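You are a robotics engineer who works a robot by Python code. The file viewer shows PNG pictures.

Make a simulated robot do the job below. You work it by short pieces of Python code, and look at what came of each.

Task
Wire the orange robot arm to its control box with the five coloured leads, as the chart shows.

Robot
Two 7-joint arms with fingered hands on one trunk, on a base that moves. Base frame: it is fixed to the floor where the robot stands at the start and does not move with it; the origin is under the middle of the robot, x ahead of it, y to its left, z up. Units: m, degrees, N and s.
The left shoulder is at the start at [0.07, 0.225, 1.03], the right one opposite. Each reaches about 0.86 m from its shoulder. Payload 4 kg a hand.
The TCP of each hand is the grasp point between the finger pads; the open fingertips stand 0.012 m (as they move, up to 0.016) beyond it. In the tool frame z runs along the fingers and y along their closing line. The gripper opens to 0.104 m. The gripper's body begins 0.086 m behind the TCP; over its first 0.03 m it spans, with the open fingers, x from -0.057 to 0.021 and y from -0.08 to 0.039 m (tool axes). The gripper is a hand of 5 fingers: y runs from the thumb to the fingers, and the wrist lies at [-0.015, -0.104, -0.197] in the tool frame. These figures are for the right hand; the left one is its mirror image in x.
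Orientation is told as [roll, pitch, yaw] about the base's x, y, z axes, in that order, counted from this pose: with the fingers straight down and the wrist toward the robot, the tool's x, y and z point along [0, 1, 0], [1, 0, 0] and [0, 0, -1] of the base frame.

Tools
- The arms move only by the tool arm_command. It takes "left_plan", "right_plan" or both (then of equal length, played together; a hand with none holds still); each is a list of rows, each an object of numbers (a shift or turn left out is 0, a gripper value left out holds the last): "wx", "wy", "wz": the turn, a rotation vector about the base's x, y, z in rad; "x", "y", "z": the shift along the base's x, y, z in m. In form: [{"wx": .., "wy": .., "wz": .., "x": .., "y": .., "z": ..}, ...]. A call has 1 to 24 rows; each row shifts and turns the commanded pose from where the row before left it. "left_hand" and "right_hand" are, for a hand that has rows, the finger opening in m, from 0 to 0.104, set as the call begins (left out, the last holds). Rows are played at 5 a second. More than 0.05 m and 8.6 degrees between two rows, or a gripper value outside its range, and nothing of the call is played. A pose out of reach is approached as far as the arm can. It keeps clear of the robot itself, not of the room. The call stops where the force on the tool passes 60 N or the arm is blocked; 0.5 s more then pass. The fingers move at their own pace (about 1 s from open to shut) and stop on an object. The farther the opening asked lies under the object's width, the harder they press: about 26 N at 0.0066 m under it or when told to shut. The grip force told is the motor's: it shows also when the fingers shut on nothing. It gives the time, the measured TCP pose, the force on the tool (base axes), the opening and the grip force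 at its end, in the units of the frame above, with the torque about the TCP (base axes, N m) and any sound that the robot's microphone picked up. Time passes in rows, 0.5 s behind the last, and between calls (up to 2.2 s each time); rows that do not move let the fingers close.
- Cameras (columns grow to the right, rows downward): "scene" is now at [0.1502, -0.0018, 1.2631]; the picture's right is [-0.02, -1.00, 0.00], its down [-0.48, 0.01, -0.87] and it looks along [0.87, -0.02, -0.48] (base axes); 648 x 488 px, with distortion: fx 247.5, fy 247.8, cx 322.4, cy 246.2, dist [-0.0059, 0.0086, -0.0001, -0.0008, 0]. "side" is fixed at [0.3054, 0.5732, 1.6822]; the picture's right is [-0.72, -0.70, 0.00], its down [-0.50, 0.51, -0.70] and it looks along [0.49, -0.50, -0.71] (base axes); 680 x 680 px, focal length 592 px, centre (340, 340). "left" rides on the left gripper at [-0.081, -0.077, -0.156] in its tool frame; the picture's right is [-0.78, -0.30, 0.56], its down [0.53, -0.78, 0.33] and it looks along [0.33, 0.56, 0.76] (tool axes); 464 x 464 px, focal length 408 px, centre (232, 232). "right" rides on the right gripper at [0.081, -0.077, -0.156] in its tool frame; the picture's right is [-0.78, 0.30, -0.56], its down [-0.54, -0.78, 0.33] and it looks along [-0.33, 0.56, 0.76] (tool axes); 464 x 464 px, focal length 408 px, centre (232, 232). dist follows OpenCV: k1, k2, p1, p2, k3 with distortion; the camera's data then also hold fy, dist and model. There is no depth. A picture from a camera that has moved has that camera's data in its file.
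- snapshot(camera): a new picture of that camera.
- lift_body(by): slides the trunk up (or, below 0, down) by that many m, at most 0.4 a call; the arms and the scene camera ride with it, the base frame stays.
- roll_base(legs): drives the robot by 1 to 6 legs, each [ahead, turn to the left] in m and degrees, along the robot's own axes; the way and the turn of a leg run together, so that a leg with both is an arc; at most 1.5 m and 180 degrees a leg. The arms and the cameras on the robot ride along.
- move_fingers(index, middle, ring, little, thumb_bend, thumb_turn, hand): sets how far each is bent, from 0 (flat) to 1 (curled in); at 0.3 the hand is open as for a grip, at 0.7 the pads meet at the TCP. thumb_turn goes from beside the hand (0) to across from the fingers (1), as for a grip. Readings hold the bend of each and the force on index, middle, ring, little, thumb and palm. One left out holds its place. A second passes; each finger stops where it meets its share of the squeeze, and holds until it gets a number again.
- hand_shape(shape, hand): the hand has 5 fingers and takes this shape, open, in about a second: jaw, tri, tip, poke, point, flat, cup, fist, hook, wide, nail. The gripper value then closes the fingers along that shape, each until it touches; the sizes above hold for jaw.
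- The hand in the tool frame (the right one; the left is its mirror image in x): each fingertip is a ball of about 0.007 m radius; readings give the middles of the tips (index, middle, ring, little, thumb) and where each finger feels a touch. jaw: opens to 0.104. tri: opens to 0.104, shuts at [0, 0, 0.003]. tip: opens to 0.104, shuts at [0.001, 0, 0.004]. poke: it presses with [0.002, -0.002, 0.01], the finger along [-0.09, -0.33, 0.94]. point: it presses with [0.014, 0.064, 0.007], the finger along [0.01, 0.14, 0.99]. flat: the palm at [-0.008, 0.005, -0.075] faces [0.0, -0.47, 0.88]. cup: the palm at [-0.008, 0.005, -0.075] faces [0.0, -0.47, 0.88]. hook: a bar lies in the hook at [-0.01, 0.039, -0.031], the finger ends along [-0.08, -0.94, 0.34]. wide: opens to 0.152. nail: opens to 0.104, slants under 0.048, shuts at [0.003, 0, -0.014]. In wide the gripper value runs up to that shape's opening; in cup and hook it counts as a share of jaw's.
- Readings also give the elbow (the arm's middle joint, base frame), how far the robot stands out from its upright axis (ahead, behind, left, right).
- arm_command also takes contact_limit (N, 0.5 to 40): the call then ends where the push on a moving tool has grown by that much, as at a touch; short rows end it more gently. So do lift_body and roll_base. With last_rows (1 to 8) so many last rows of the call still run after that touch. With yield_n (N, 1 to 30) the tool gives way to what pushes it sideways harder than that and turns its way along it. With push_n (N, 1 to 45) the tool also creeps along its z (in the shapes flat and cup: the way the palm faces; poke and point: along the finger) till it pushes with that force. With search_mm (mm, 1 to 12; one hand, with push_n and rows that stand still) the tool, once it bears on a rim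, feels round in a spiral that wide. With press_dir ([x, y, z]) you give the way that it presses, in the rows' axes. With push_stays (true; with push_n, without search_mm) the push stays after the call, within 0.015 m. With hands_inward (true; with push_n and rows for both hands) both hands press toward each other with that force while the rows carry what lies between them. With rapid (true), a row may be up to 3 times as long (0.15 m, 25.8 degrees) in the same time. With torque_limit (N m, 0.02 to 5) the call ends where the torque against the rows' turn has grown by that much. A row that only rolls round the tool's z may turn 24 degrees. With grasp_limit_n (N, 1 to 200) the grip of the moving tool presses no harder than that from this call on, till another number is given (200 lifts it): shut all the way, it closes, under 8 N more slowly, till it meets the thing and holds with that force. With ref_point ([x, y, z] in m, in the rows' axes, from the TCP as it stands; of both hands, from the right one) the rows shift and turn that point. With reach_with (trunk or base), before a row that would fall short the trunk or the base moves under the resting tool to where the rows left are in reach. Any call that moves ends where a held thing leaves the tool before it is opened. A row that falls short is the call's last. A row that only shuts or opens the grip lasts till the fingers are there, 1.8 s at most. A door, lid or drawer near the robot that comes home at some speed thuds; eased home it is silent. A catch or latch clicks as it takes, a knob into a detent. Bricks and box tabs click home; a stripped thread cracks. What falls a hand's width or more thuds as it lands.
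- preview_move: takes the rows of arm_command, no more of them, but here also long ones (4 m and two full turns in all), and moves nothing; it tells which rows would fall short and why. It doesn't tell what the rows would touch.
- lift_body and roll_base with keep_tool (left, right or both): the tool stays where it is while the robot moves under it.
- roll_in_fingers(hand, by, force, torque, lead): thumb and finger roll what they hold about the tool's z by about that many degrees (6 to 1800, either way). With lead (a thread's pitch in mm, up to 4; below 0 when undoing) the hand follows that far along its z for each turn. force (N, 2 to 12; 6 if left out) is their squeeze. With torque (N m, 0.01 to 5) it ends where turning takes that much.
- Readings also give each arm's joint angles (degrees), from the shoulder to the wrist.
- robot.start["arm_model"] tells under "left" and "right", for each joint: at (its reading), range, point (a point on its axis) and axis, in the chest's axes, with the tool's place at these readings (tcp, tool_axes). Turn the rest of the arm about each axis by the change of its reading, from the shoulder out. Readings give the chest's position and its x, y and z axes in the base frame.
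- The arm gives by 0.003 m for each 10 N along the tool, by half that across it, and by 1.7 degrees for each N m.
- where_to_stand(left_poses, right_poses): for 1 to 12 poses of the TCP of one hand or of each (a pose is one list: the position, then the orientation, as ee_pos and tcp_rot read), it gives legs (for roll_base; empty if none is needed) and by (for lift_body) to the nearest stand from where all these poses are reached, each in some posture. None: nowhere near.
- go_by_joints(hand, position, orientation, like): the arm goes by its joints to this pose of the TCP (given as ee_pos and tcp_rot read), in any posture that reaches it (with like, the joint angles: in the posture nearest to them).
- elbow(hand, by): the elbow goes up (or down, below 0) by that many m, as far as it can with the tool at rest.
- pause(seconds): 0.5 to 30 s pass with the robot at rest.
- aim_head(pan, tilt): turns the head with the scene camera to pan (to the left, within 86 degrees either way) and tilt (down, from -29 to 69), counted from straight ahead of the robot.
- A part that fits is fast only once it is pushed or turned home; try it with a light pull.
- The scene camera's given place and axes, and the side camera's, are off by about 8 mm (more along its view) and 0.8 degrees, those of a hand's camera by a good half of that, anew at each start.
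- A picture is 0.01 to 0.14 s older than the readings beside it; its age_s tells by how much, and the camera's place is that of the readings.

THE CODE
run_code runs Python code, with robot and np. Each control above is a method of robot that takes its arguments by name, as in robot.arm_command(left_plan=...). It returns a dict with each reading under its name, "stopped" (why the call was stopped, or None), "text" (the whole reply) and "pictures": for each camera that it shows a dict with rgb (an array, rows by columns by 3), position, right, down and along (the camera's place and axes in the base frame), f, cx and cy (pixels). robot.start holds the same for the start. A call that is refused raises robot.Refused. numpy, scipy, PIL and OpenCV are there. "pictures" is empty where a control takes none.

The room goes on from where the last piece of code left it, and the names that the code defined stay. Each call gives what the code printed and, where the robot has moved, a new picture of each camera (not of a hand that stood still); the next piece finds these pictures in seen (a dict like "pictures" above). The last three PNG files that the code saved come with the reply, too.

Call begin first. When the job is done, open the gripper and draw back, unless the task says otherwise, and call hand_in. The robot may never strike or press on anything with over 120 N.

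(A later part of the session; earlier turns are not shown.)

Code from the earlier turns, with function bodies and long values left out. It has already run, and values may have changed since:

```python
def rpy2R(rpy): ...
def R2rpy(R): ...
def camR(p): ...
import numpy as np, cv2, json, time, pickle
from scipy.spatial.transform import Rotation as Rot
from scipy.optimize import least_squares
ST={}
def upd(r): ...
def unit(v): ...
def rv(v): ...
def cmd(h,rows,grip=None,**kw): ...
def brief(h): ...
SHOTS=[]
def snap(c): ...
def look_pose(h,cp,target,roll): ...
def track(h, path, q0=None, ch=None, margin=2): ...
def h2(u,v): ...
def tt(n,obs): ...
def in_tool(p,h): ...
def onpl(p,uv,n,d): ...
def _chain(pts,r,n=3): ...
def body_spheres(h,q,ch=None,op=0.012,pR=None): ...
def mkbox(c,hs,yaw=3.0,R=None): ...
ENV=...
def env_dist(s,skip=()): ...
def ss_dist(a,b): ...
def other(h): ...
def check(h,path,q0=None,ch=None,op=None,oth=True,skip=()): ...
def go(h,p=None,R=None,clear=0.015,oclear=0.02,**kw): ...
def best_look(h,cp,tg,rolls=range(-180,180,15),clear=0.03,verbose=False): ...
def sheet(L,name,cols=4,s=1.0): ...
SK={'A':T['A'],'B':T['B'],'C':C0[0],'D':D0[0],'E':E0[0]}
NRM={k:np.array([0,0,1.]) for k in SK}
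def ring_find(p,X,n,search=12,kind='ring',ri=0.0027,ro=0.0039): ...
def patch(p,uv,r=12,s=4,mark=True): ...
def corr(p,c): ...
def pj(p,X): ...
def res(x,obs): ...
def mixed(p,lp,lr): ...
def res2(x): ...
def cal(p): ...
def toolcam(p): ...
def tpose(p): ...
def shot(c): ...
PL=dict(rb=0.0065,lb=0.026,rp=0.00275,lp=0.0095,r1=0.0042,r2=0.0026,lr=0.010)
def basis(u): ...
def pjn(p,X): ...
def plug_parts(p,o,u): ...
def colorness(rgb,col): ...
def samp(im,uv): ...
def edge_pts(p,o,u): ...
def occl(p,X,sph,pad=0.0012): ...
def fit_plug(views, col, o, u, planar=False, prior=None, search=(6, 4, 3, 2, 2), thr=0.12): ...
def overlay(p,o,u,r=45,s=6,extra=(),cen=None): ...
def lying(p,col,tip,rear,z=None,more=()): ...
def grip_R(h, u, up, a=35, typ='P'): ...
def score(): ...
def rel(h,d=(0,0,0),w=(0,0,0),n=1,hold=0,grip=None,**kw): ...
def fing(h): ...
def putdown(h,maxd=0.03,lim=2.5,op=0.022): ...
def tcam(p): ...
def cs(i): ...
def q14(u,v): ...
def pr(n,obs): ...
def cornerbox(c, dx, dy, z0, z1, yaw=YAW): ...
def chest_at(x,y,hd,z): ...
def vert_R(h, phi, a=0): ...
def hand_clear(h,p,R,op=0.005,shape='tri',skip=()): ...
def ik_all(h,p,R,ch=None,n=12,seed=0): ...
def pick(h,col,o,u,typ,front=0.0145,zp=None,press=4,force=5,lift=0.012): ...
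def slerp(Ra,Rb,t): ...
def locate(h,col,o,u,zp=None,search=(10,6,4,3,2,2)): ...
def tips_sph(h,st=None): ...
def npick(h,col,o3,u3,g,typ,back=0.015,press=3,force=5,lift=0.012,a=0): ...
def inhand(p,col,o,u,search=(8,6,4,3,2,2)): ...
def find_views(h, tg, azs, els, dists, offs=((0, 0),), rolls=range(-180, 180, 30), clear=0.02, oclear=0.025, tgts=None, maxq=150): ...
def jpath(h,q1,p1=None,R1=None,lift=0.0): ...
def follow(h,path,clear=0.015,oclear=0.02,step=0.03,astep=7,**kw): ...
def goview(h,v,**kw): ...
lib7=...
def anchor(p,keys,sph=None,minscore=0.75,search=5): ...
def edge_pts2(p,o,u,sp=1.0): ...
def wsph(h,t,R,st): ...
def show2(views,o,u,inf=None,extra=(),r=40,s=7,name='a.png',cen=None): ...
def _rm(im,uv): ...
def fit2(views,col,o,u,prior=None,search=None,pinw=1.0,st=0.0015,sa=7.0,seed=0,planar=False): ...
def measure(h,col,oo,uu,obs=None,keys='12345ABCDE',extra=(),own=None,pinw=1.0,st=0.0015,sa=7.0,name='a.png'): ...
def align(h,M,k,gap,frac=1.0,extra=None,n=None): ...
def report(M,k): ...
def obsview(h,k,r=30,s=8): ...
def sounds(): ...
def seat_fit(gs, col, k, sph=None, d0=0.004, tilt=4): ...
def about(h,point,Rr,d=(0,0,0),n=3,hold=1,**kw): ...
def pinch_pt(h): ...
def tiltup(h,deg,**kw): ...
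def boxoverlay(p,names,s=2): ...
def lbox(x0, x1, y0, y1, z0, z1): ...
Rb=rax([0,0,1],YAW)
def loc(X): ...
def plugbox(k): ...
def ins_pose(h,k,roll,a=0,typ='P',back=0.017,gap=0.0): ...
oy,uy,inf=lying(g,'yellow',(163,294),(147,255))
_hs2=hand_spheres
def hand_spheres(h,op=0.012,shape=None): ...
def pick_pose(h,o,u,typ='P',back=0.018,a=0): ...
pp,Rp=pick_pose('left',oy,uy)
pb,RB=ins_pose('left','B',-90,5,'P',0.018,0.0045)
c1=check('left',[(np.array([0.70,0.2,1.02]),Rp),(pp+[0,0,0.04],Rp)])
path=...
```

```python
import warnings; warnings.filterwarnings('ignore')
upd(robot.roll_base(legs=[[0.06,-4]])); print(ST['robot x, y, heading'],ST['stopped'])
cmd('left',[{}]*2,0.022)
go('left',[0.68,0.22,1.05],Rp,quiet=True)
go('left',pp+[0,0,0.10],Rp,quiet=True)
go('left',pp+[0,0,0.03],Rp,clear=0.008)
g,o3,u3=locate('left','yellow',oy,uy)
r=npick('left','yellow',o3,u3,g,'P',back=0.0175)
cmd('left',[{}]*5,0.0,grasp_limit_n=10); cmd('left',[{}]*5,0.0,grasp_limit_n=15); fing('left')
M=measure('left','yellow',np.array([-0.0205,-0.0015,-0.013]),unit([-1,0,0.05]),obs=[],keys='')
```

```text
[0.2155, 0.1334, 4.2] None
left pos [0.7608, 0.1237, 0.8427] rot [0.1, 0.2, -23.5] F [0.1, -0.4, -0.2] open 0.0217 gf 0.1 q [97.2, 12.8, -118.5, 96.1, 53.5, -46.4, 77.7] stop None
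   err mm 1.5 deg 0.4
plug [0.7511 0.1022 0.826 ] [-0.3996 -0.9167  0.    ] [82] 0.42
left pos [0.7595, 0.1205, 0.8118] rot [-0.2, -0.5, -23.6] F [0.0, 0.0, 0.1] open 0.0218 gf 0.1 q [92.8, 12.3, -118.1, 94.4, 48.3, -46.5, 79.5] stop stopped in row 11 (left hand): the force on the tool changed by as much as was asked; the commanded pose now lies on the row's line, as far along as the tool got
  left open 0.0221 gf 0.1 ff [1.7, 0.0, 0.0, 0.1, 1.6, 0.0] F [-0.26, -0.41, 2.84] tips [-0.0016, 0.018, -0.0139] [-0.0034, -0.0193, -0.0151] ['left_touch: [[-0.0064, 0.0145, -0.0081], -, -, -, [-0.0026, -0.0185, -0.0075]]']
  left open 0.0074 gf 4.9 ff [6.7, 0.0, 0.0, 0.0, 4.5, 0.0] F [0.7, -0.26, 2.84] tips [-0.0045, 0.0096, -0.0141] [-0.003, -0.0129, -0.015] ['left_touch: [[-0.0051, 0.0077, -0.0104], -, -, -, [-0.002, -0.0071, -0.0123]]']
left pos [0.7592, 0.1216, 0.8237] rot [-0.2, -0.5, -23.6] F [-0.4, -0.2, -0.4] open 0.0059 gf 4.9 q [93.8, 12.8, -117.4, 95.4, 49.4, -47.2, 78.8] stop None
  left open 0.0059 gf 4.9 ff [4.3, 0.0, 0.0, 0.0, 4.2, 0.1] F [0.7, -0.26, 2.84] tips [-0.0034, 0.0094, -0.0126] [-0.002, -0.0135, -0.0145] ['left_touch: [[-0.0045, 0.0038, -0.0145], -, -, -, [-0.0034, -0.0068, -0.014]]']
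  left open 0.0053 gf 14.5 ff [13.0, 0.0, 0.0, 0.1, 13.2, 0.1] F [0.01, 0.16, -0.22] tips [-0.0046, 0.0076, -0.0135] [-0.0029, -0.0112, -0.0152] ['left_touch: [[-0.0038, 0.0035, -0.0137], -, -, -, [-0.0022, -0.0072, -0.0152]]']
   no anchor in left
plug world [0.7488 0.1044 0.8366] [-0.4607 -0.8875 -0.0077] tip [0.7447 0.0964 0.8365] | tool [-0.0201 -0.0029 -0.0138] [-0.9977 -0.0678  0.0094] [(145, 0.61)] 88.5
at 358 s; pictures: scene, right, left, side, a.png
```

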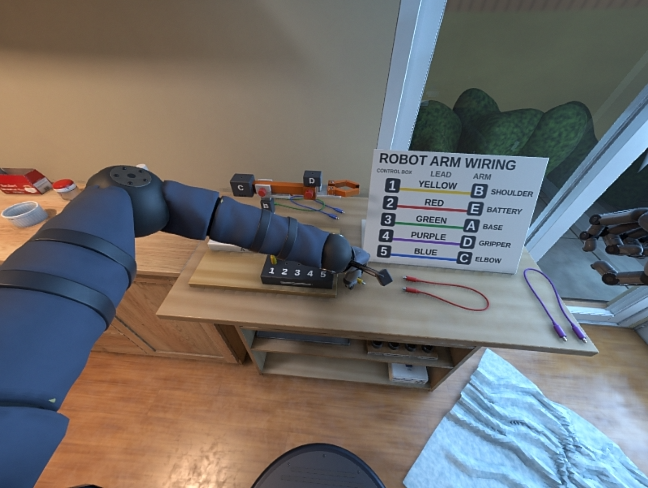

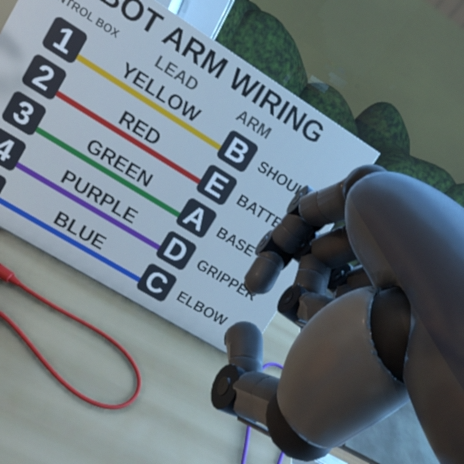

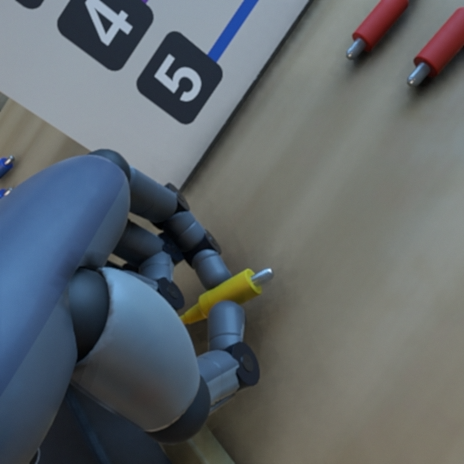

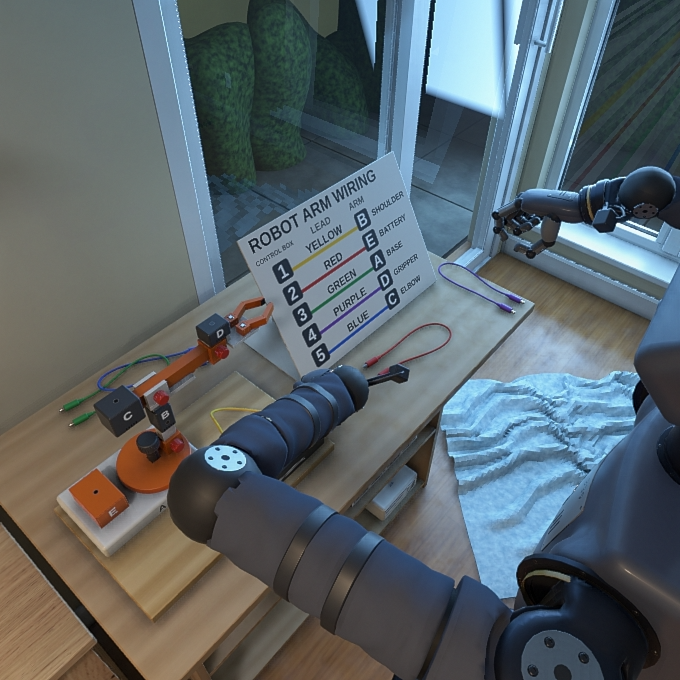

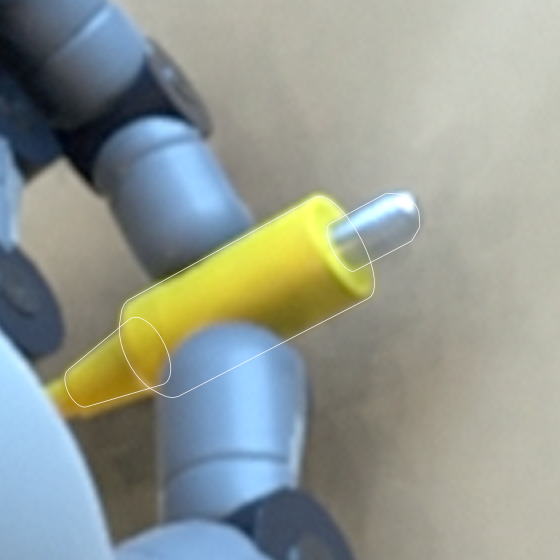

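```python
path=[(np.array([0.755,0.135,0.90]),Rp),(np.array([0.74,0.17,0.97]),Rp),(np.array([0.72,0.24,1.01]),slerp(Rp,RB,0.35))]
follow('left',path,clear=0.002,step=0.015,astep=5); fing('left'); s1=snap('side'); h1=snap('scene')
path=[(np.array([0.73,0.31,1.01]),slerp(Rp,RB,0.7)),(pb+[-0.06,0,0.03],RB)]
follow('left',path,clear=0.01,step=0.015,astep=5); fing('left'); s2=snap('side')
sheet([np.asarray(s['rgb'])[300:560,100:360] for s in(s1,s2)],'a.png',2,2.5)
```

```text
left pos [0.7203, 0.2408, 1.0105] rot [-26.8, 25.3, 4.1] F [0.6, 1.4, 0.3] open 0.0054 gf 14.9 q [109.9, 41.1, -105.2, 103.3, 102.4, -59.3, 74.4] stop None
  left open 0.0054 gf 14.9 ff [12.9, 0.1, 0.0, 0.0, 12.8, 0.1] F [-0.15, -0.02, -0.27] tips [-0.0046, 0.0076, -0.0135] [-0.0029, -0.0112, -0.0152] ['left_touch: [[-0.0044, 0.0043, -0.0139], -, -, -, [-0.0026, -0.007, -0.0152]]']
left pos [0.7677, 0.3525, 0.9837] rot [52.9, 89.3, 151.3] F [-0.3, -0.2, 0.4] open 0.0046 gf 15.3 q [92.6, 58.3, -103.7, 86.2, 145.0, -58.1, 101.0] stop None
  left open 0.0046 gf 15.3 ff [13.2, 0.1, 0.1, 0.0, 12.8, 0.0] F [-0.15, -0.02, -0.27] tips [-0.0046, 0.0076, -0.0135] [-0.0055, -0.012, -0.0156] ['left_touch: [[-0.0035, 0.0039, -0.0137], -, -, -, [-0.0052, -0.0064, -0.0136]]']
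at 368 s; pictures: scene, left, side, a.png
```

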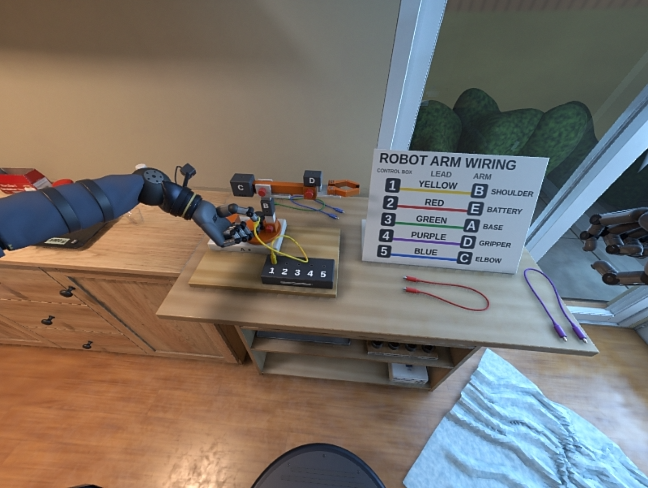

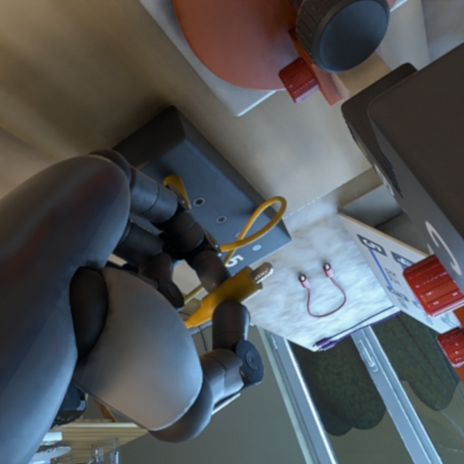

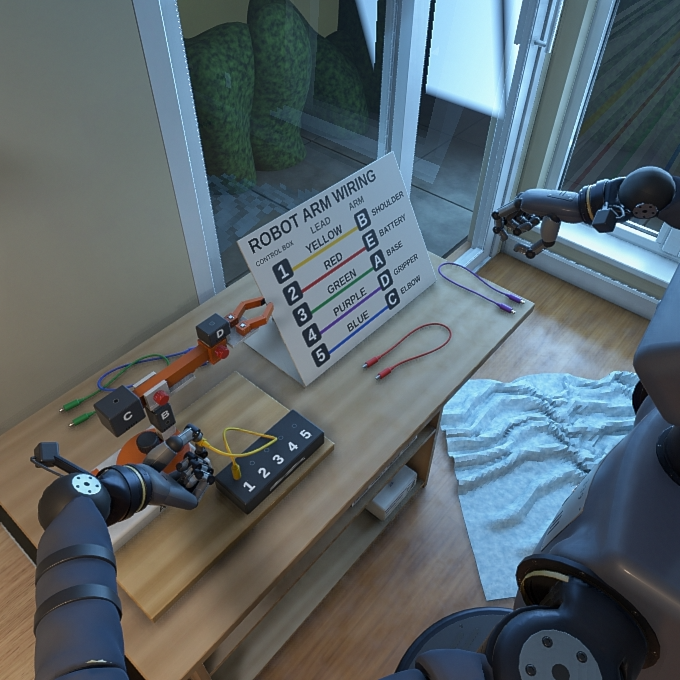

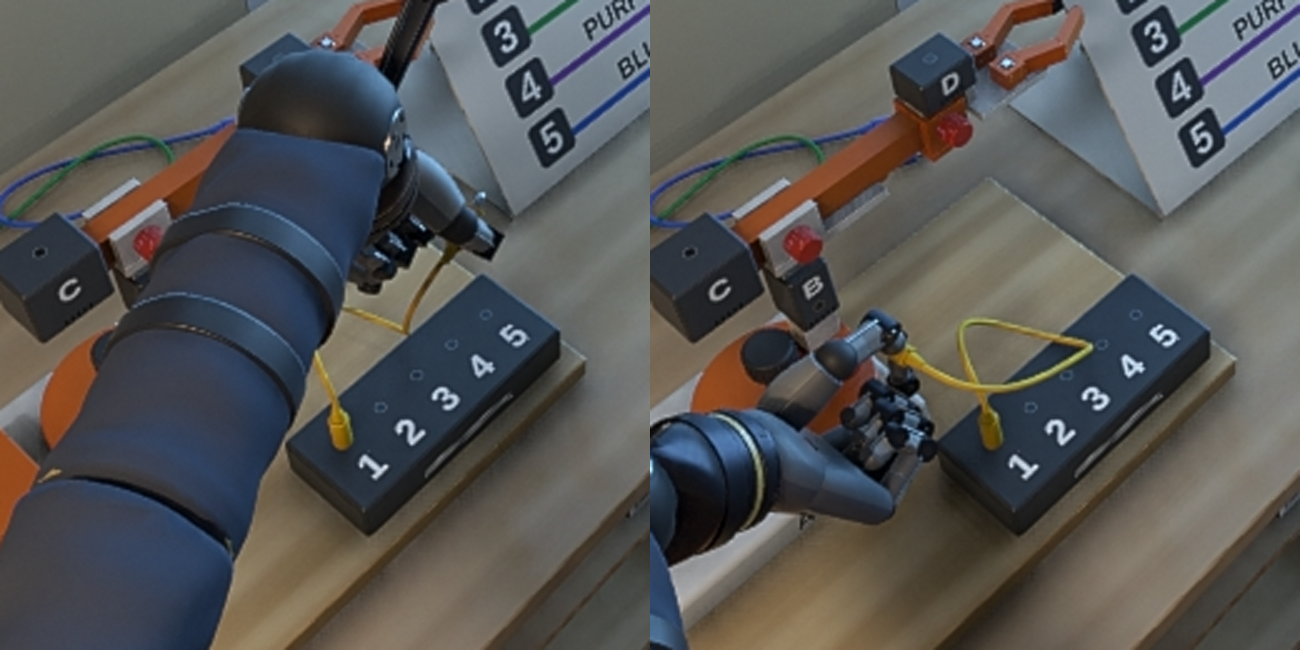

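```python
go('left',pb+NRM['B']*0.032,RB,clear=0.01,step=0.01); fing('left')
ENV['ycable']=mkbox((0.765,0.28,0.93),(0.035,0.06,0.035))
tg=SK['B']+NRM['B']*0.02
vs=find_views('right',tg,[-115,-130,-145,-160],[10,25,40],[0.22,0.26],offs=((0,-15),(-15,-12),(-18,0)),rolls=range(-180,180,30),tgts=[SK['B'],SK['B']+NRM['B']*0.025])
best={}
for v in vs:
    k=(v['az'],v['el'],v['d'])
    if k not in best or v['dq']<best[k]['dq']: best[k]=v
for k,v in best.items(): print(k,v['roll'],v['off'],v['p'].round(3),R2rpy(v['R']).round(0),v['q'].round(0),round(v['dq']))
```

```text
left pos [0.7949, 0.3527, 0.9537] rot [-85.0, 89.5, 13.6] F [0.4, 0.3, -0.9] open 0.0045 gf 14.6 q [87.0, 53.4, -100.9, 78.0, 145.5, -58.4, 96.4] stop None
   err mm 0.5 deg 0.5
  left open 0.0045 gf 14.6 ff [13.1, 0.0, 0.0, 0.0, 13.0, 0.0] F [-0.15, -0.02, -0.27] tips [-0.0046, 0.0076, -0.0135] [-0.0055, -0.012, -0.0156] ['left_touch: [[-0.0043, 0.0041, -0.0143], -, -, -, [-0.004, -0.0069, -0.0136]]']
(-115, 10, 0.22) -150 (-15, -12) [0.814 0.341 1.049] [-97.  26. 118.] [  92.   16. -103.   95.   -5.  -18.  -16.] 94
(-115, 10, 0.26) -120 (-18, 0) [0.804 0.307 1.035] [-76.   4. 129.] [  97.   22. -107.   93.   15.    3.   -4.] 88
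(-115, 25, 0.26) -150 (-15, -12) [0.809 0.331 1.071] [-83.  35. 125.] [ 110.   13. -111.   95.   52.  -16.  -53.] 97
(-115, 40, 0.26) -120 (-15, -12) [0.859 0.335 1.071] [-54.  20. 122.] [ 98.   5. -87.  68.  92. -47. -81.] 113
(-130, 10, 0.26) -90 (-18, 0) [0.813 0.294 1.025] [-61. -22. 107.] [ 83.  25. -91.  99.   8. -17.  21.] 85
(-130, 25, 0.26) -90 (-18, 0) [0.827 0.309 1.041] [-48. -13. 103.] [ 97.  18. -98.  89.  63. -20. -15.] 92
(-130, 40, 0.26) -90 (-18, 0) [0.842 0.328 1.05 ] [-37.  -4. 101.] [ 93.   7. -83.  71.  86. -45. -43.] 103
(-145, 10, 0.22) -90 (-18, 0) [0.827 0.323 1.018] [-61. -22.  92.] [ 81.  15. -90.  96.   1. -39.  28.] 96
(-145, 10, 0.26) -90 (-18, 0) [0.794 0.301 1.025] [-61. -22.  92.] [ 80.  19. -89. 106.   1. -45.  27.] 91
(-145, 25, 0.26) -60 (-18, 0) [0.816 0.287 1.018] [-27. -32.  67.] [ 81.  20. -84. 100.  22. -44.  41.] 90
(-145, 40, 0.26) -90 (-18, 0) [0.831 0.326 1.05 ] [-37.  -4.  86.] [ 93.   6. -83.  79.  64. -52. -13.] 104
(-160, 10, 0.22) -90 (-18, 0) [0.815 0.326 1.018] [-61. -22.  77.] [ 82.   7. -93.  97.  -1. -63.  34.] 104
(-160, 10, 0.26) -90 (-18, 0) [0.778 0.312 1.025] [-61. -22.  77.] [ 82.   8. -92. 105.  -1. -69.  33.] 102
(-160, 40, 0.26) -30 (-18, 0) [0.795 0.285 1.005] [  5. -24.  20.] [ 80.  12. -80. 100.  25. -74.  75.] 98
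at 369 s; pictures: scene, left, side
```

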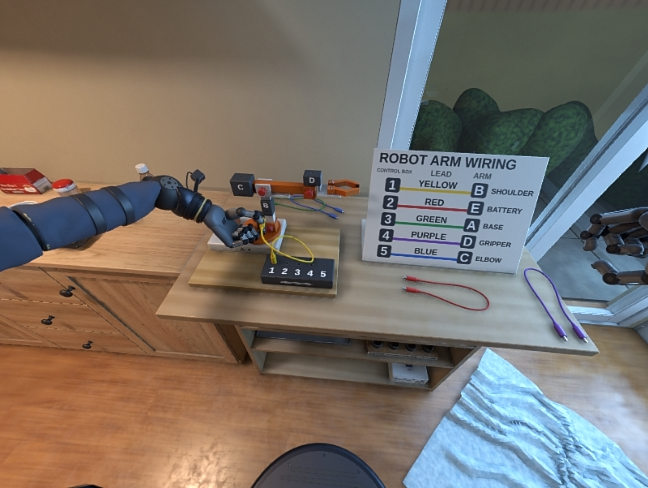

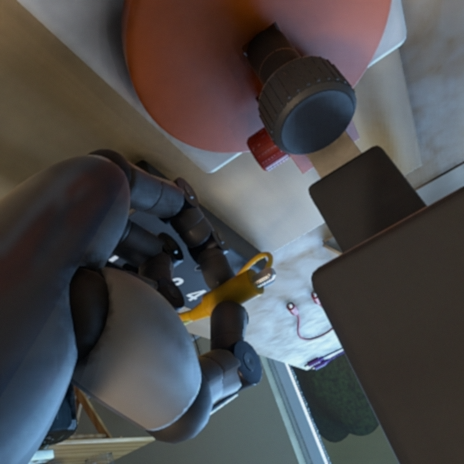

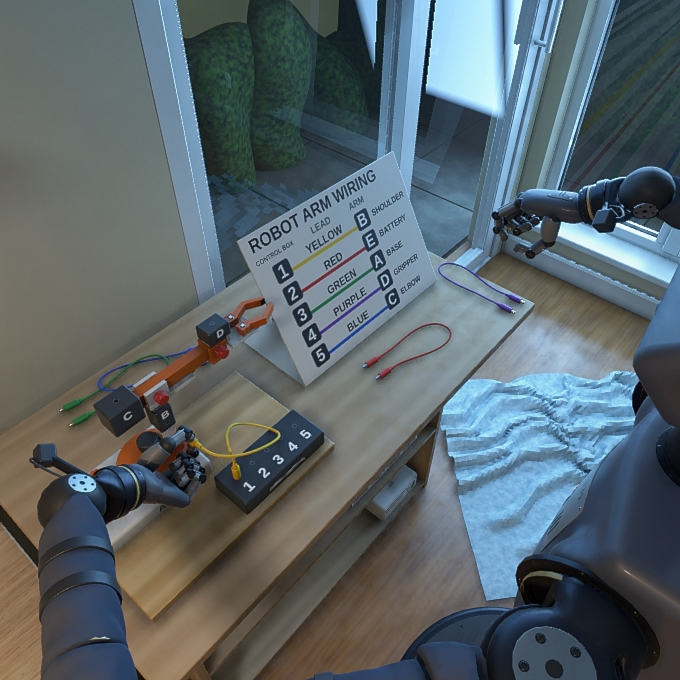

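```python
v=best[(-145,25,0.26)]
goview('right',v)
M=measure('left','yellow',M['oo'],M['uu'],keys='B',extra=[SK['B']],sa=10); report(M,'B')
```

```text
right pos [0.817, 0.2878, 1.0188] rot [-26.9, -31.6, 66.6] F [0.0, 0.2, -1.0] open 0.0147 gf 0.0 q [75.6, 19.2, -77.5, 99.9, 23.1, -45.9, 33.4] stop None
   no anchor in left
   anchor right [('B', 0.95)] [-0.1  0.  -0.2]
plug world [0.8143 0.3688 0.9553] [0.977  0.2126 0.0148] tip [0.8231 0.3707 0.9555] | tool [-0.0215 -0.0014 -0.0132] [-0.998  -0.007  -0.0628] [(139, 0.6), (84, 0.64)] 134.9
   tip-socket mm [-27.6    0.27   0.4 ] depth -27.5 lateral 2.0 tilt 8.9
at 375 s; pictures: scene, right, left, side, a.png
```

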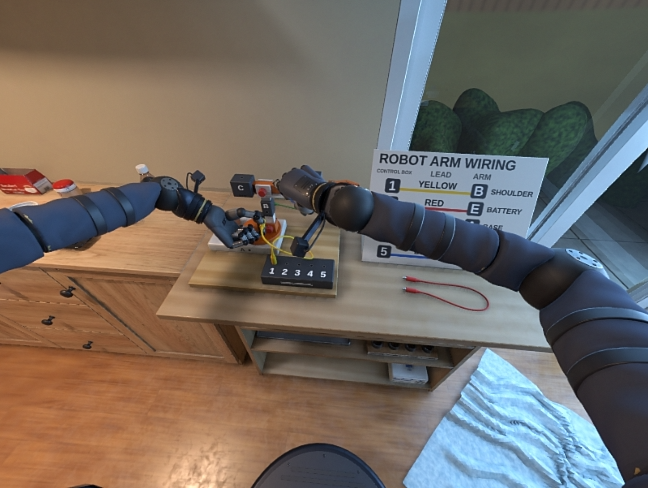

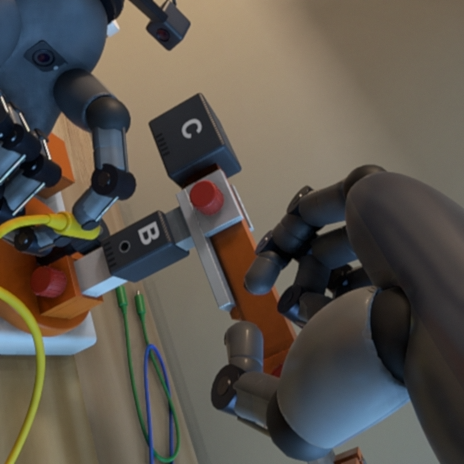

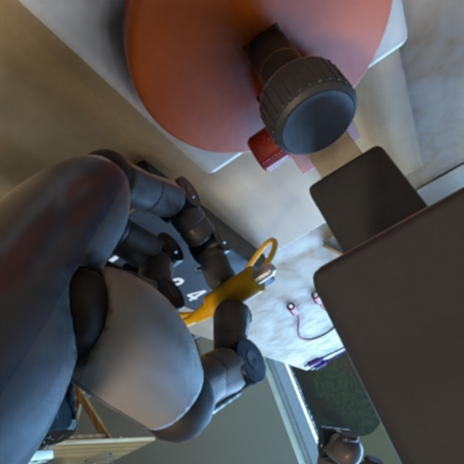

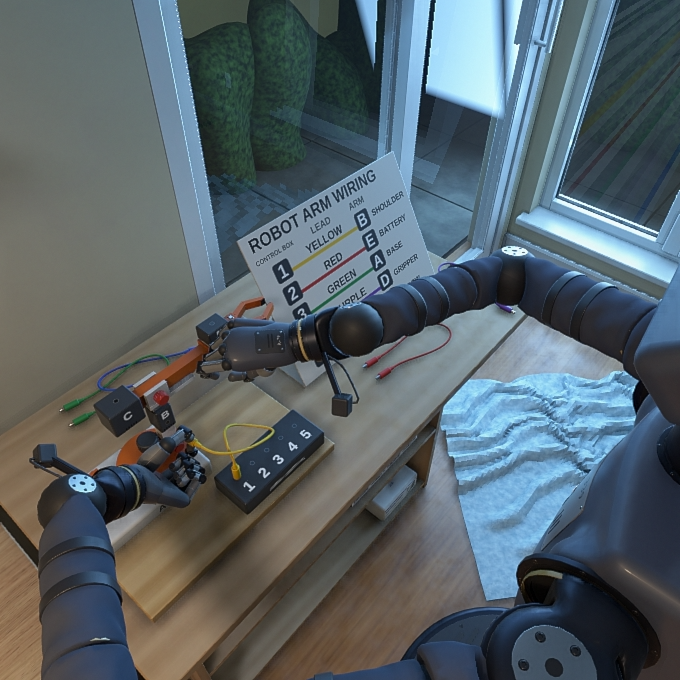

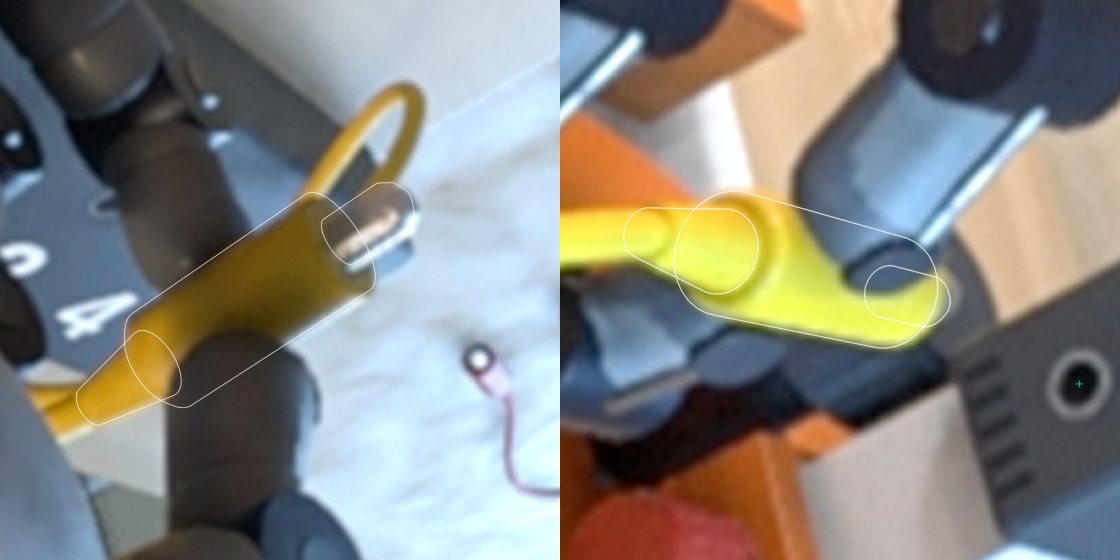

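```python
gA=cal(SHOTS[-1]) if SHOTS[-1]['cam']=='right' else shot('right')
goview('right',best[(-115,10,0.26)])
upd(robot.pause(seconds=0.5)); gB=shot('right')
M=measure('left','yellow',M['oo'],M['uu'],obs=[gA,gB],keys='B',extra=[SK['B']],sa=6); report(M,'B')
```

```text
right pos [0.8031, 0.3071, 1.0353] rot [-75.8, 4.4, 129.1] F [0.1, -0.1, -0.3] open 0.0147 gf 0.1 q [97.2, 22.6, -106.9, 93.6, 14.6, 2.9, -4.3] stop None
   no anchor in left
   anchor right [('B', 0.95)] [-0.1  0.  -0.2]
   no anchor in right
plug world [0.8138 0.3686 0.9568] [0.9802 0.1798 0.0835] tip [0.8226 0.3702 0.9575] | tool [-0.021  -0.0028 -0.013 ] [-0.9967 -0.0758 -0.0299] [(140, 0.6), (88, 0.59), (118, 0.53)] 196.3
   tip-socket mm [-28.1   -0.23   2.44] depth -28.1 lateral 2.8 tilt 8.4
at 380 s; pictures: scene, right, side, a.png
```

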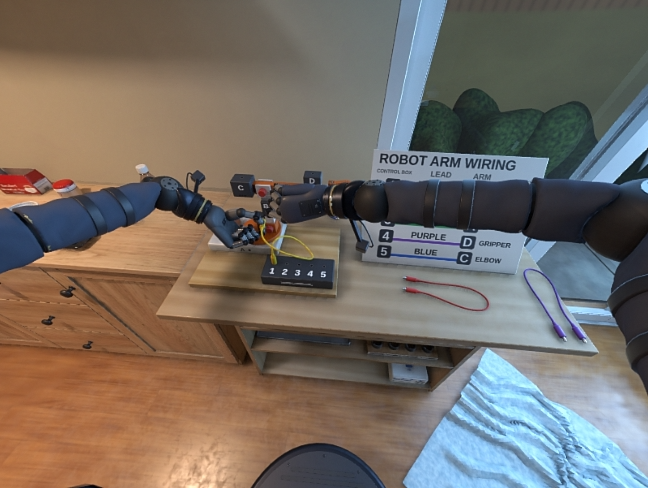

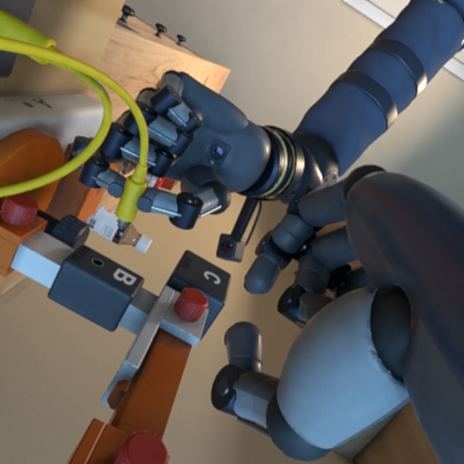

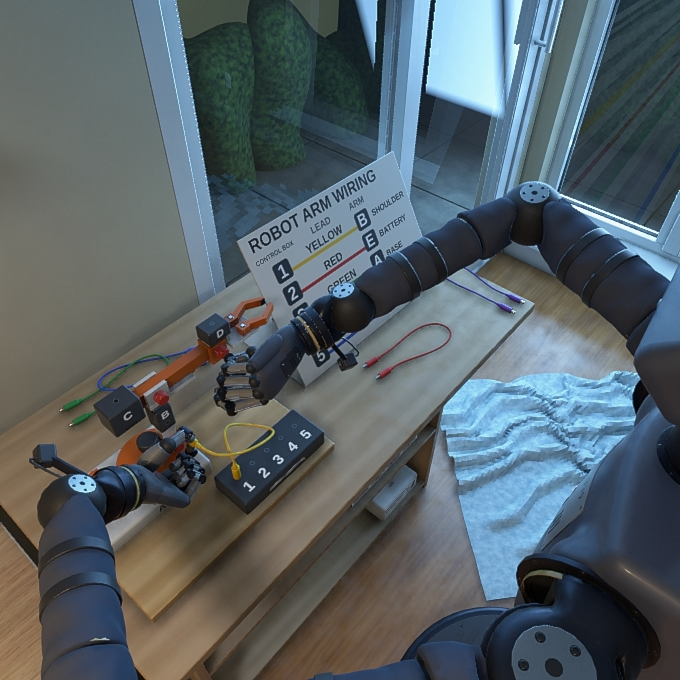

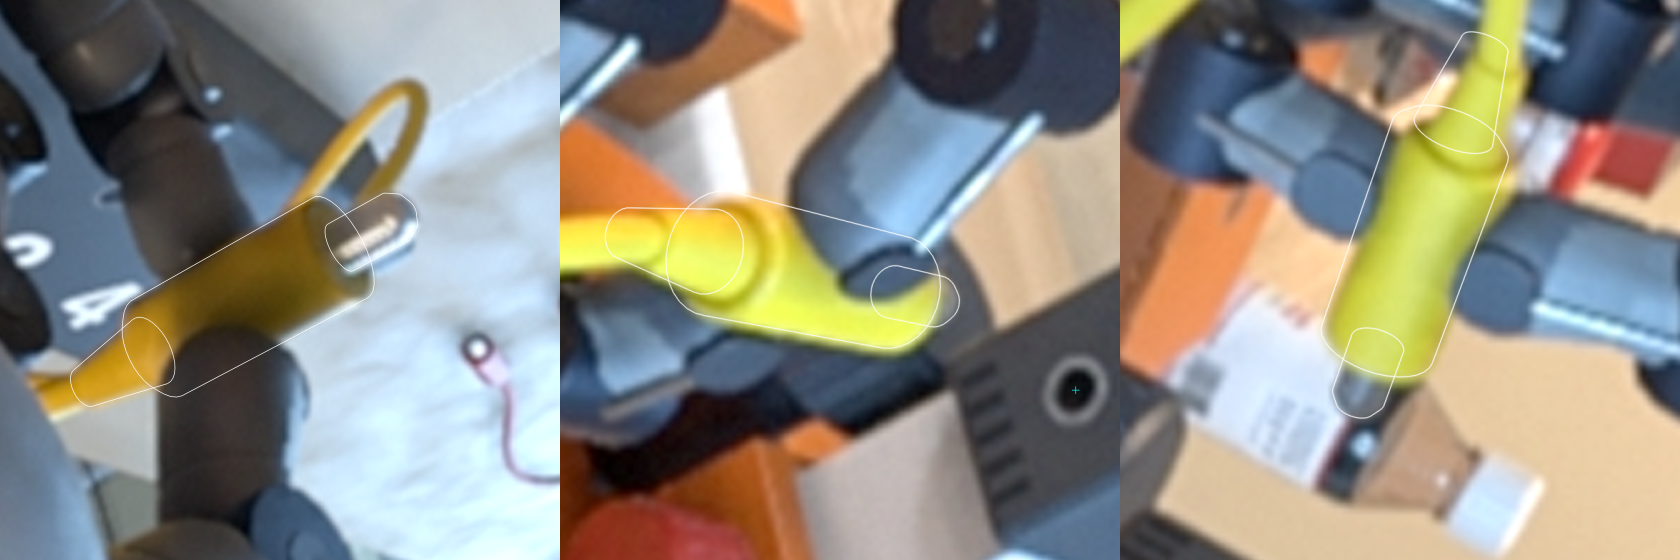

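```python
lib9=r'''
def fit2(views,col,o,u,prior=None,search=None,pinw=1.0,st=0.0015,sa=7.0,seed=0,planar=False,multi=True):
    rng=np.random.default_rng(seed); o=np.array(o,float);u=unit(u); U=3; nv=len(views)
    pre=[]
    for p,sph in views:
        uv=pjn(p,o-u*0.013)[0]; rad=100; g=np.arange(-rad*U,rad*U+1)/U; mx,my=np.meshgrid(uv[0]+g,uv[1]+g)
        big=cv2.remap(np.asarray(p['rgb']).astype(np.float32),mx.astype(np.float32),my.astype(np.float32),cv2.INTER_CUBIC,borderMode=cv2.BORDER_REPLICATE).clip(0,255)
        im=np.sqrt(big)*16; c=colorness(big,col)
        pre.append((uv-rad,{b:(cv2.GaussianBlur(im,(0,0),b*U),cv2.GaussianBlur(c,(0,0),max(b,0.5)*U)) for b in(0.9,0.3)}))
    sig=np.array([(p.get('sig',0.0007) if nv>1 else 1e-6)*p['f']/np.linalg.norm(o-p['position']) for p,_ in views])
    def stage(o,u,sh,blur,iters,st,sa,N):
        D=[]
        for j,((p,sph),(org,bl)) in enumerate(zip(views,pre)):
            E=edge_pts2(p,o,u,1.0); q=np.array([e[0] for e in E]);nr=np.array([e[1] for e in E]);X=np.array([e[2] for e in E]);pin=np.array([e[3] for e in E])
            H,W=p['rgb'].shape[:2]; ok=~occl(p,X,sph,0.0003)&(q[:,0]>3)&(q[:,0]<W-4)&(q[:,1]>3)&(q[:,1]<H-4)
            if ok.sum()<3: continue
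            D.append((j,p,org,bl[blur][0],bl[blur][1],X[ok],nr[ok],pin[ok]))
        e1,e2=basis(u); cen=o-u*0.013; hw=0.6+blur*0.7
        def poses(x):
            if planar: return x[:,:3]*[1,1,0],Rot.from_rotvec(x[:,3:4]*[0,0,1.]).as_matrix()
            return x[:,:3],Rot.from_rotvec(x[:,3:4]*e1+x[:,4:5]*e2).as_matrix()
        def score(x,parts=False):
            t,R=poses(x); S=x[:,5:].reshape(len(x),nv,2)+sh; tot=-0.5*((S/sig[None,:,None])**2).sum((1,2)); pp=[]
            for j,p,org,im,c,X,nr,pin in D:
                Y=(X-cen)@R.transpose(0,2,1)+cen+t[:,None]; cc=(Y-p['position'])@camR(p)
                uv=np.array([p['cx'],p['cy']])+p['f']*cc[...,:2]/cc[...,2:]+S[:,j][:,None]; uv=(uv-org)*U
                g=np.linalg.norm(_rm(im,uv-nr*hw*U)-_rm(im,uv+nr*hw*U),axis=2)
                ci=_rm(c,uv-nr*2.2*U); co=_rm(c,uv+nr*2.2*U)
                gate=np.where(pin,pinw*np.clip(1-ci/0.5,0.3,1),np.clip((ci-co)/0.15,0,1)*np.clip((ci+0.02)/0.15,0,1))
                s=(g/(g+35)*gate); tot=tot+s.sum(1); pp.append((len(pin),round(float(s[0].mean()),2)))
            if prior is not None: tot=tot-0.5*prior(R@(o-cen)+cen+t,R@u)
            return pp if parts else tot
        sd=np.r_[[st]*3,[np.radians(sa)]*2,np.repeat(sig,2)*(0.7 if blur>0.5 else 0.4)]; x=rng.normal(size=(N,len(sd)))*sd; x[0]=0; s=score(x)
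        for it in range(iters):
            top=np.argsort(-s)[:40]; xt=x[top]; C=np.cov(xt.T)*0.5+np.diag((sd*0.3*0.75**it)**2)
            xn=xt[rng.integers(0,40,600)]+rng.normal(size=(600,len(sd)))@np.linalg.cholesky(C+np.eye(len(sd))*1e-16).T; x=np.vstack([xt,xn]); s=np.r_[s[top],score(xn)]
        b=x[[s.argmax()]]; t,R=poses(b); pp=score(b,True); n=sum(a for a,_ in pp)
        return R[0]@(o-cen)+cen+t[0],R[0]@u,sh+b[0,5:].reshape(nv,2),s.max()/n,pp
    res=[]; e1,e2=basis(u); cen=o-u*0.016
    for w in ([np.zeros(3)]+([] if planar or not multi else [e1,-e1,e2,-e2])):
        Rr=rv(w*np.radians(sa*1.4)); a=stage(cen+Rr@(o-cen),Rr@u,np.zeros((nv,2)),0.9,6,st,sa*0.6,2000)
        res.append(stage(a[0],a[1],a[2],0.3,9,0.0005,2.0,1000))
    res.sort(key=lambda r:-r[3]); a=res[0]; o,u,sh,s,pp=stage(a[0],a[1],a[2],0.3,9,0.0003,1.0,1000)
    for (p,_),d in zip(views,sh): p['cx']=p['cx']+d[0]; p['cy']=p['cy']+d[1]
    return o,u,dict(n=pp,rms=round(float(s),3),med=sh.round(1).tolist(),alt=[(round(r[3],3),round(float(np.degrees(np.arccos(min(1,r[1]@u)))),1)) for r in res])
def anchor(p,keys,sph=None,minscore=0.7,search=5):
    ob=[]; p=dict(p)
    for k in keys:
        if sph is not None and occl(p,SK[k][None],sph,0.003)[0]: continue
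        f=ring_find(p,SK[k],NRM[k],search=search,kind='dot' if k in 'AE' else 'ring')
        if f and f[1]>minscore: ob.append((k,f[0],f[1]))
    def mk(x):
        q=dict(p); q['position']=np.array(p['position'])+x[:3]; q['right'],q['down'],q['along']=(rv(x[3:])@camR(p)).T; q['sig']=0.0002; return q
    if not ob: print('   no anchor in',p['cam']); return p
    so=least_squares(lambda x:np.r_[np.concatenate([(pjn(mk(x),SK[k])[0]-uv)/0.3 for k,uv,_ in ob]),x[:3]/0.0007,x[3:]/0.0012],np.zeros(6),x_scale=1e-3)
    print('   anchor',p['cam'],[(k,round(s,2)) for k,_,s in ob],(so.x[:3]*1000).round(1)); return mk(so.x)
'''
open('lib9.py','w').write(lib9); exec(lib9)
import inspect
src=open('lib8.py').read(); src=src[src.index('def measure'):].replace("inf['n'],inf['rms'])","inf['n'],inf['rms'],inf['med'],inf['alt'])"); exec(src)
src=lib7.split('def ring_find')[0] if False else None
_rf=ring_find
t0=time.time()
own=cal([p for p in SHOTS if p['cam']=='left'][-1])
print(ring_find(gB,SK['B'],NRM['B'],search=5), NRM['B']@unit(gB['position']-SK['B']))
M=measure('left','yellow',M['oo'],M['uu'],obs=[gA,gB],own=own,keys='B',extra=[SK['B']],sa=8); report(M,'B'); print(time.time()-t0)
```

```text
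(array([ 97.1364, 262.0087]), 0.289080947637558) 0.5315037828433399
   no anchor in left
   anchor right [('B', 0.95)] [-0.1  0.  -0.2]
   no anchor in right
plug world [0.8139 0.3679 0.9566] [0.9821 0.1828 0.0459] tip [0.8227 0.3695 0.957 ] | tool [-0.021  -0.0026 -0.0123] [-0.9987 -0.0381 -0.0325] [(140, 0.55), (90, 0.58), (125, 0.6)] 0.562 [[-1.8, -0.7], [0.1, 0.2], [1.2, 0.4]] [(np.float64(0.564), 0.1), (np.float64(0.563), 0.0), (np.float64(0.562), 0.1), (np.float64(0.561), 0.2), (np.float64(0.559), 0.1)]
   tip-socket mm [-27.98  -0.9    1.89] depth -28.0 lateral 2.1 tilt 7.6
7.886969804763794
at 380 s; pictures: a.png
```

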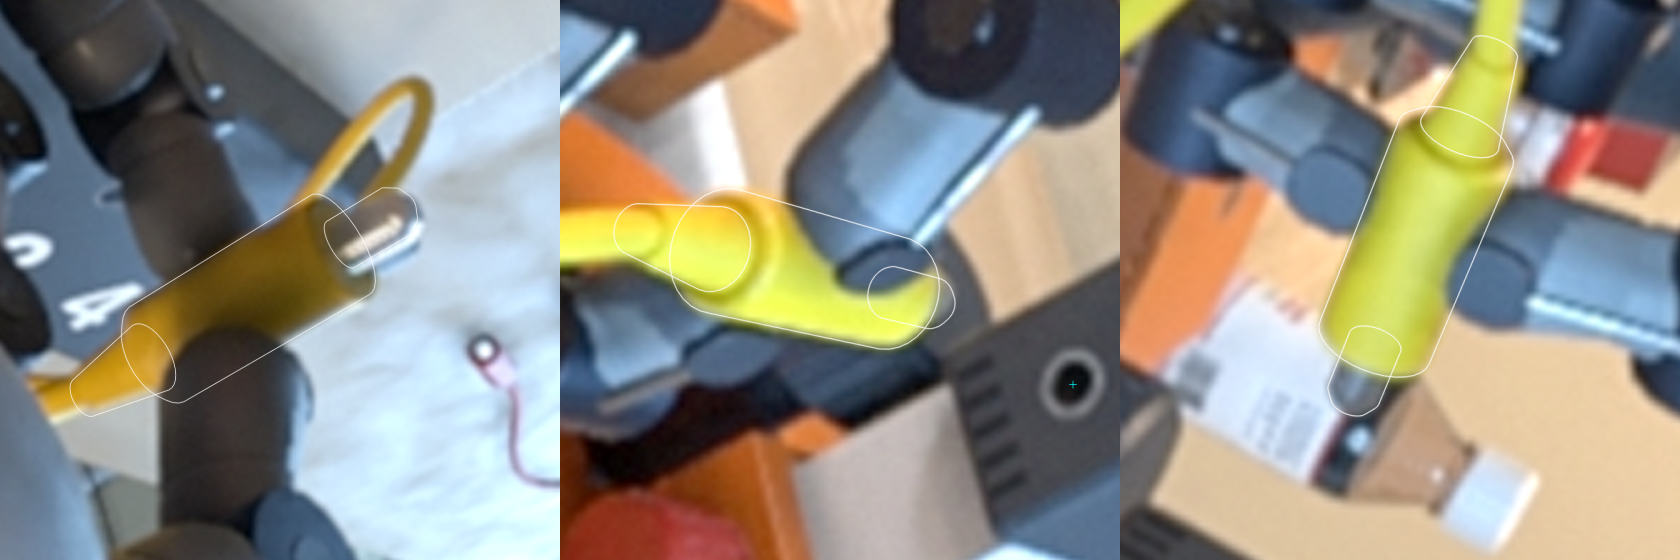

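```python
PL['lb']=0.0254
align('left',M,'B',0.009,frac=0.6)
M=measure('left','yellow',M['oo'],M['uu'],keys='B',extra=[SK['B']],sa=3); report(M,'B'); fing('left')
```

```text
align d [17.7  2.5 -1.1] deg 4.5 clear (0.0157, 'C:24')
   no anchor in left
   no anchor in right
plug world [0.8329 0.3704 0.9551] [0.9891 0.1468 0.0084] tip [0.8418 0.3717 0.9551] | tool [-0.0213 -0.0023 -0.0144] [-0.9972 -0.0262 -0.0704] [(144, 0.52), (103, 0.61)] 0.552 [[0.5, -0.2], [0.6, 0.2]] [(np.float64(0.553), 0.1), (np.float64(0.551), 0.1), (np.float64(0.551), 0.2), (np.float64(0.55), 0.1), (np.float64(0.55), 0.1)]
   tip-socket mm [-8.91  1.28  0.05] depth -8.8 lateral 1.8 tilt 5.0
  left open 0.0045 gf 15.2 ff [13.7, 0.0, 0.1, 0.0, 13.6, 0.0] F [0.06, -0.13, -0.21] tips [-0.0055, 0.0077, -0.0139] [-0.0051, -0.0117, -0.015] ['left_touch: [[-0.0065, 0.0041, -0.0145], -, -, -, [-0.0045, -0.0073, -0.0144]]']
at 382 s; pictures: scene, left, side, a.png
```

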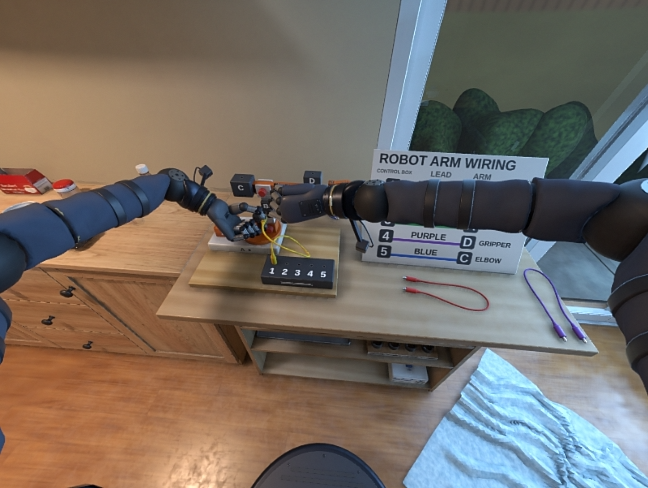

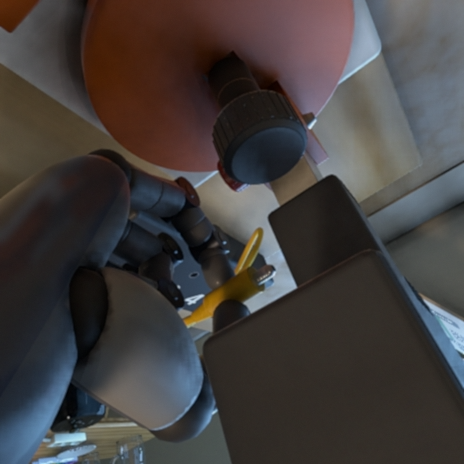

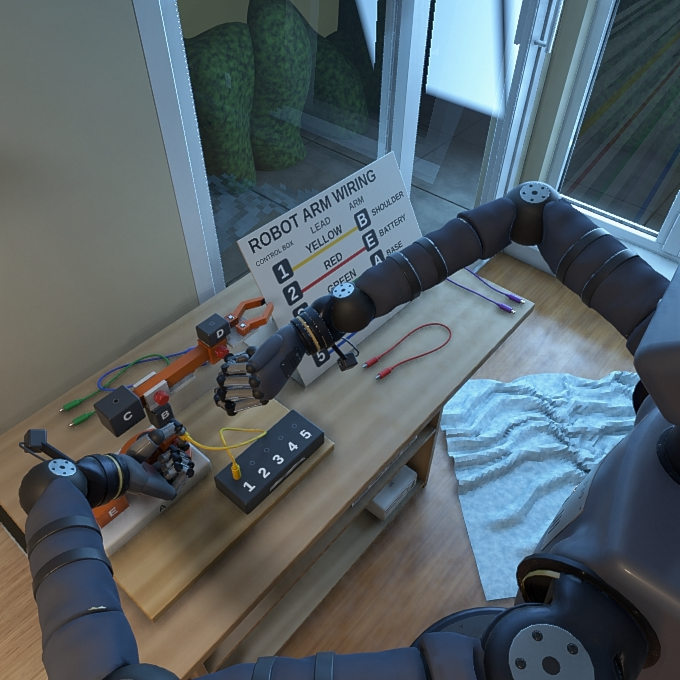

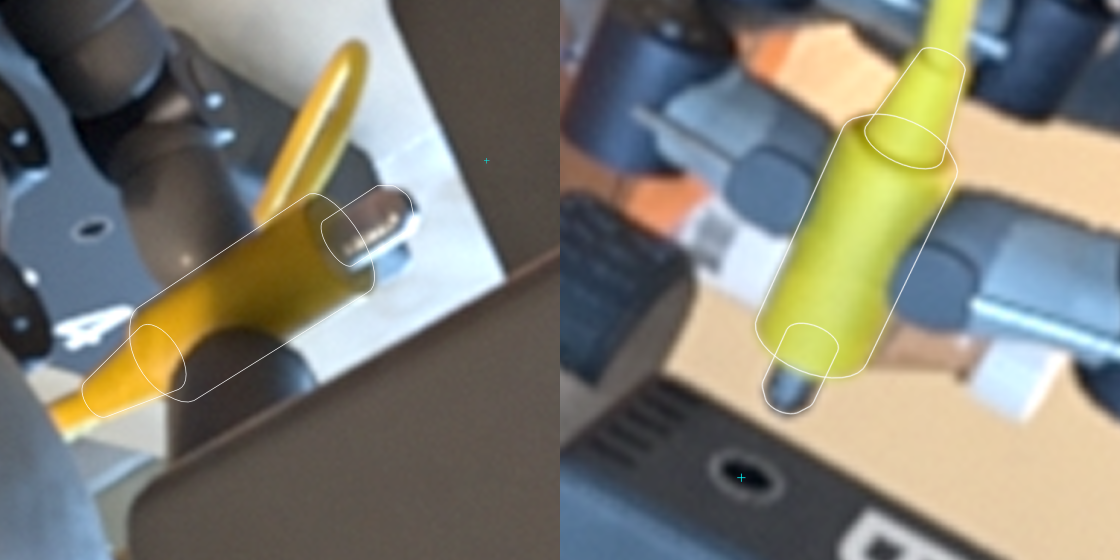

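```python
def ring_find(p,X,n,search=12,kind='ring',ri=0.0027,ro=0.0039):
    uv=pjn(p,X)[0]; H,W=p['rgb'].shape[:2]
    if not(8<uv[0]<W-8 and 8<uv[1]<H-8) or (X-p['position'])@p['along']<0.05: return None
    if n@unit(p['position']-X)<0.2: return None
    e1=unit(np.cross(n,[0.3,0.9,0.1]));e2=np.cross(n,e1)
    J=np.array([pjn(p,X+1e-3*e1)[0]-uv,pjn(p,X+1e-3*e2)[0]-uv]).T/1e-3
    U=4; rad=int(np.ceil(np.linalg.svd(J)[1][0]*0.0058))+1
    g=(np.arange(-rad*U,rad*U+1))/U; gx,gy=np.meshgrid(g,g); L=np.linalg.norm(np.einsum('ij,jkl->ikl',np.linalg.inv(J),np.array([gx,gy])),axis=0)
    tp=np.where(L<ri,-0.5,np.where(L<ro,1.0,0.0)) if kind=='ring' else np.where(L<ri,-1.0,0.0)
    tp=cv2.GaussianBlur(tp.astype(np.float32),(0,0),0.8*U)
    mask=cv2.dilate((L<0.0048).astype(np.uint8),cv2.getStructuringElement(cv2.MORPH_ELLIPSE,(3*U+1,3*U+1))).astype(np.float32)
    im=np.asarray(p['rgb']).astype(np.float32).mean(2)
    s=(rad+search)*U; g=np.arange(-s,s+1)/U; mx,my=np.meshgrid(uv[0]+g,uv[1]+g)
    pa=cv2.remap(im,mx.astype(np.float32),my.astype(np.float32),cv2.INTER_CUBIC,borderMode=cv2.BORDER_REPLICATE)
    m=np.nan_to_num(cv2.matchTemplate(pa,tp,cv2.TM_CCOEFF_NORMED,mask=mask),posinf=0,neginf=0); j,i=np.unravel_index(m.argmax(),m.shape)
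    return uv+np.array([i,j])/U-search, float(m.max())
print(ring_find(gB,SK['B'],NRM['B'],search=5),pjn(gB,SK['B']))
def ease(h,k,dist,lim=3,ims=None):
    ax=-NRM[k]; r=rel(h,ax*dist,n=min(24,max(1,int(dist/0.0007))),contact_limit=lim); s=r['stopped']
    upd(robot.pause(seconds=1)); print('  ease',ST[h+'_ee_pos'],'F',ST[h+'_mean force'],'T',ST[h+'_torque'],ST[h+'_finger forces'],'stopped' if s else '')
    if ims is not None: ims.append(obsview(h,k,30,6))
    return s
rel('left',Rb@np.array([0.003,-0.0013,0]),n=2,hold=1)
ims=[obsview('left','B',30,6)]
s=ease('left','B',0.006,3,ims)
if not s: s=ease('left','B',0.003,3,ims)
sheet(ims,'a.png',3)
```

```text
(array([ 97.3206, 261.8663]), 0.9238609075546265) [[ 95.8206 261.8663]]
  ease [0.8223, 0.3535, 0.9522] F [-0.34, -0.01, 0.21] T [-0.01, -0.03, 0.04] [13.4, 0.0, 0.0, 0.0, 13.8, 0.0] 
  ease [0.8234, 0.3532, 0.9534] F [-2.22, -0.07, -0.11] T [0.03, -0.01, 0.03] [13.8, 0.0, 0.0, 0.0, 13.5, 0.0]
at 388 s; pictures: scene, left, side, a.png
```

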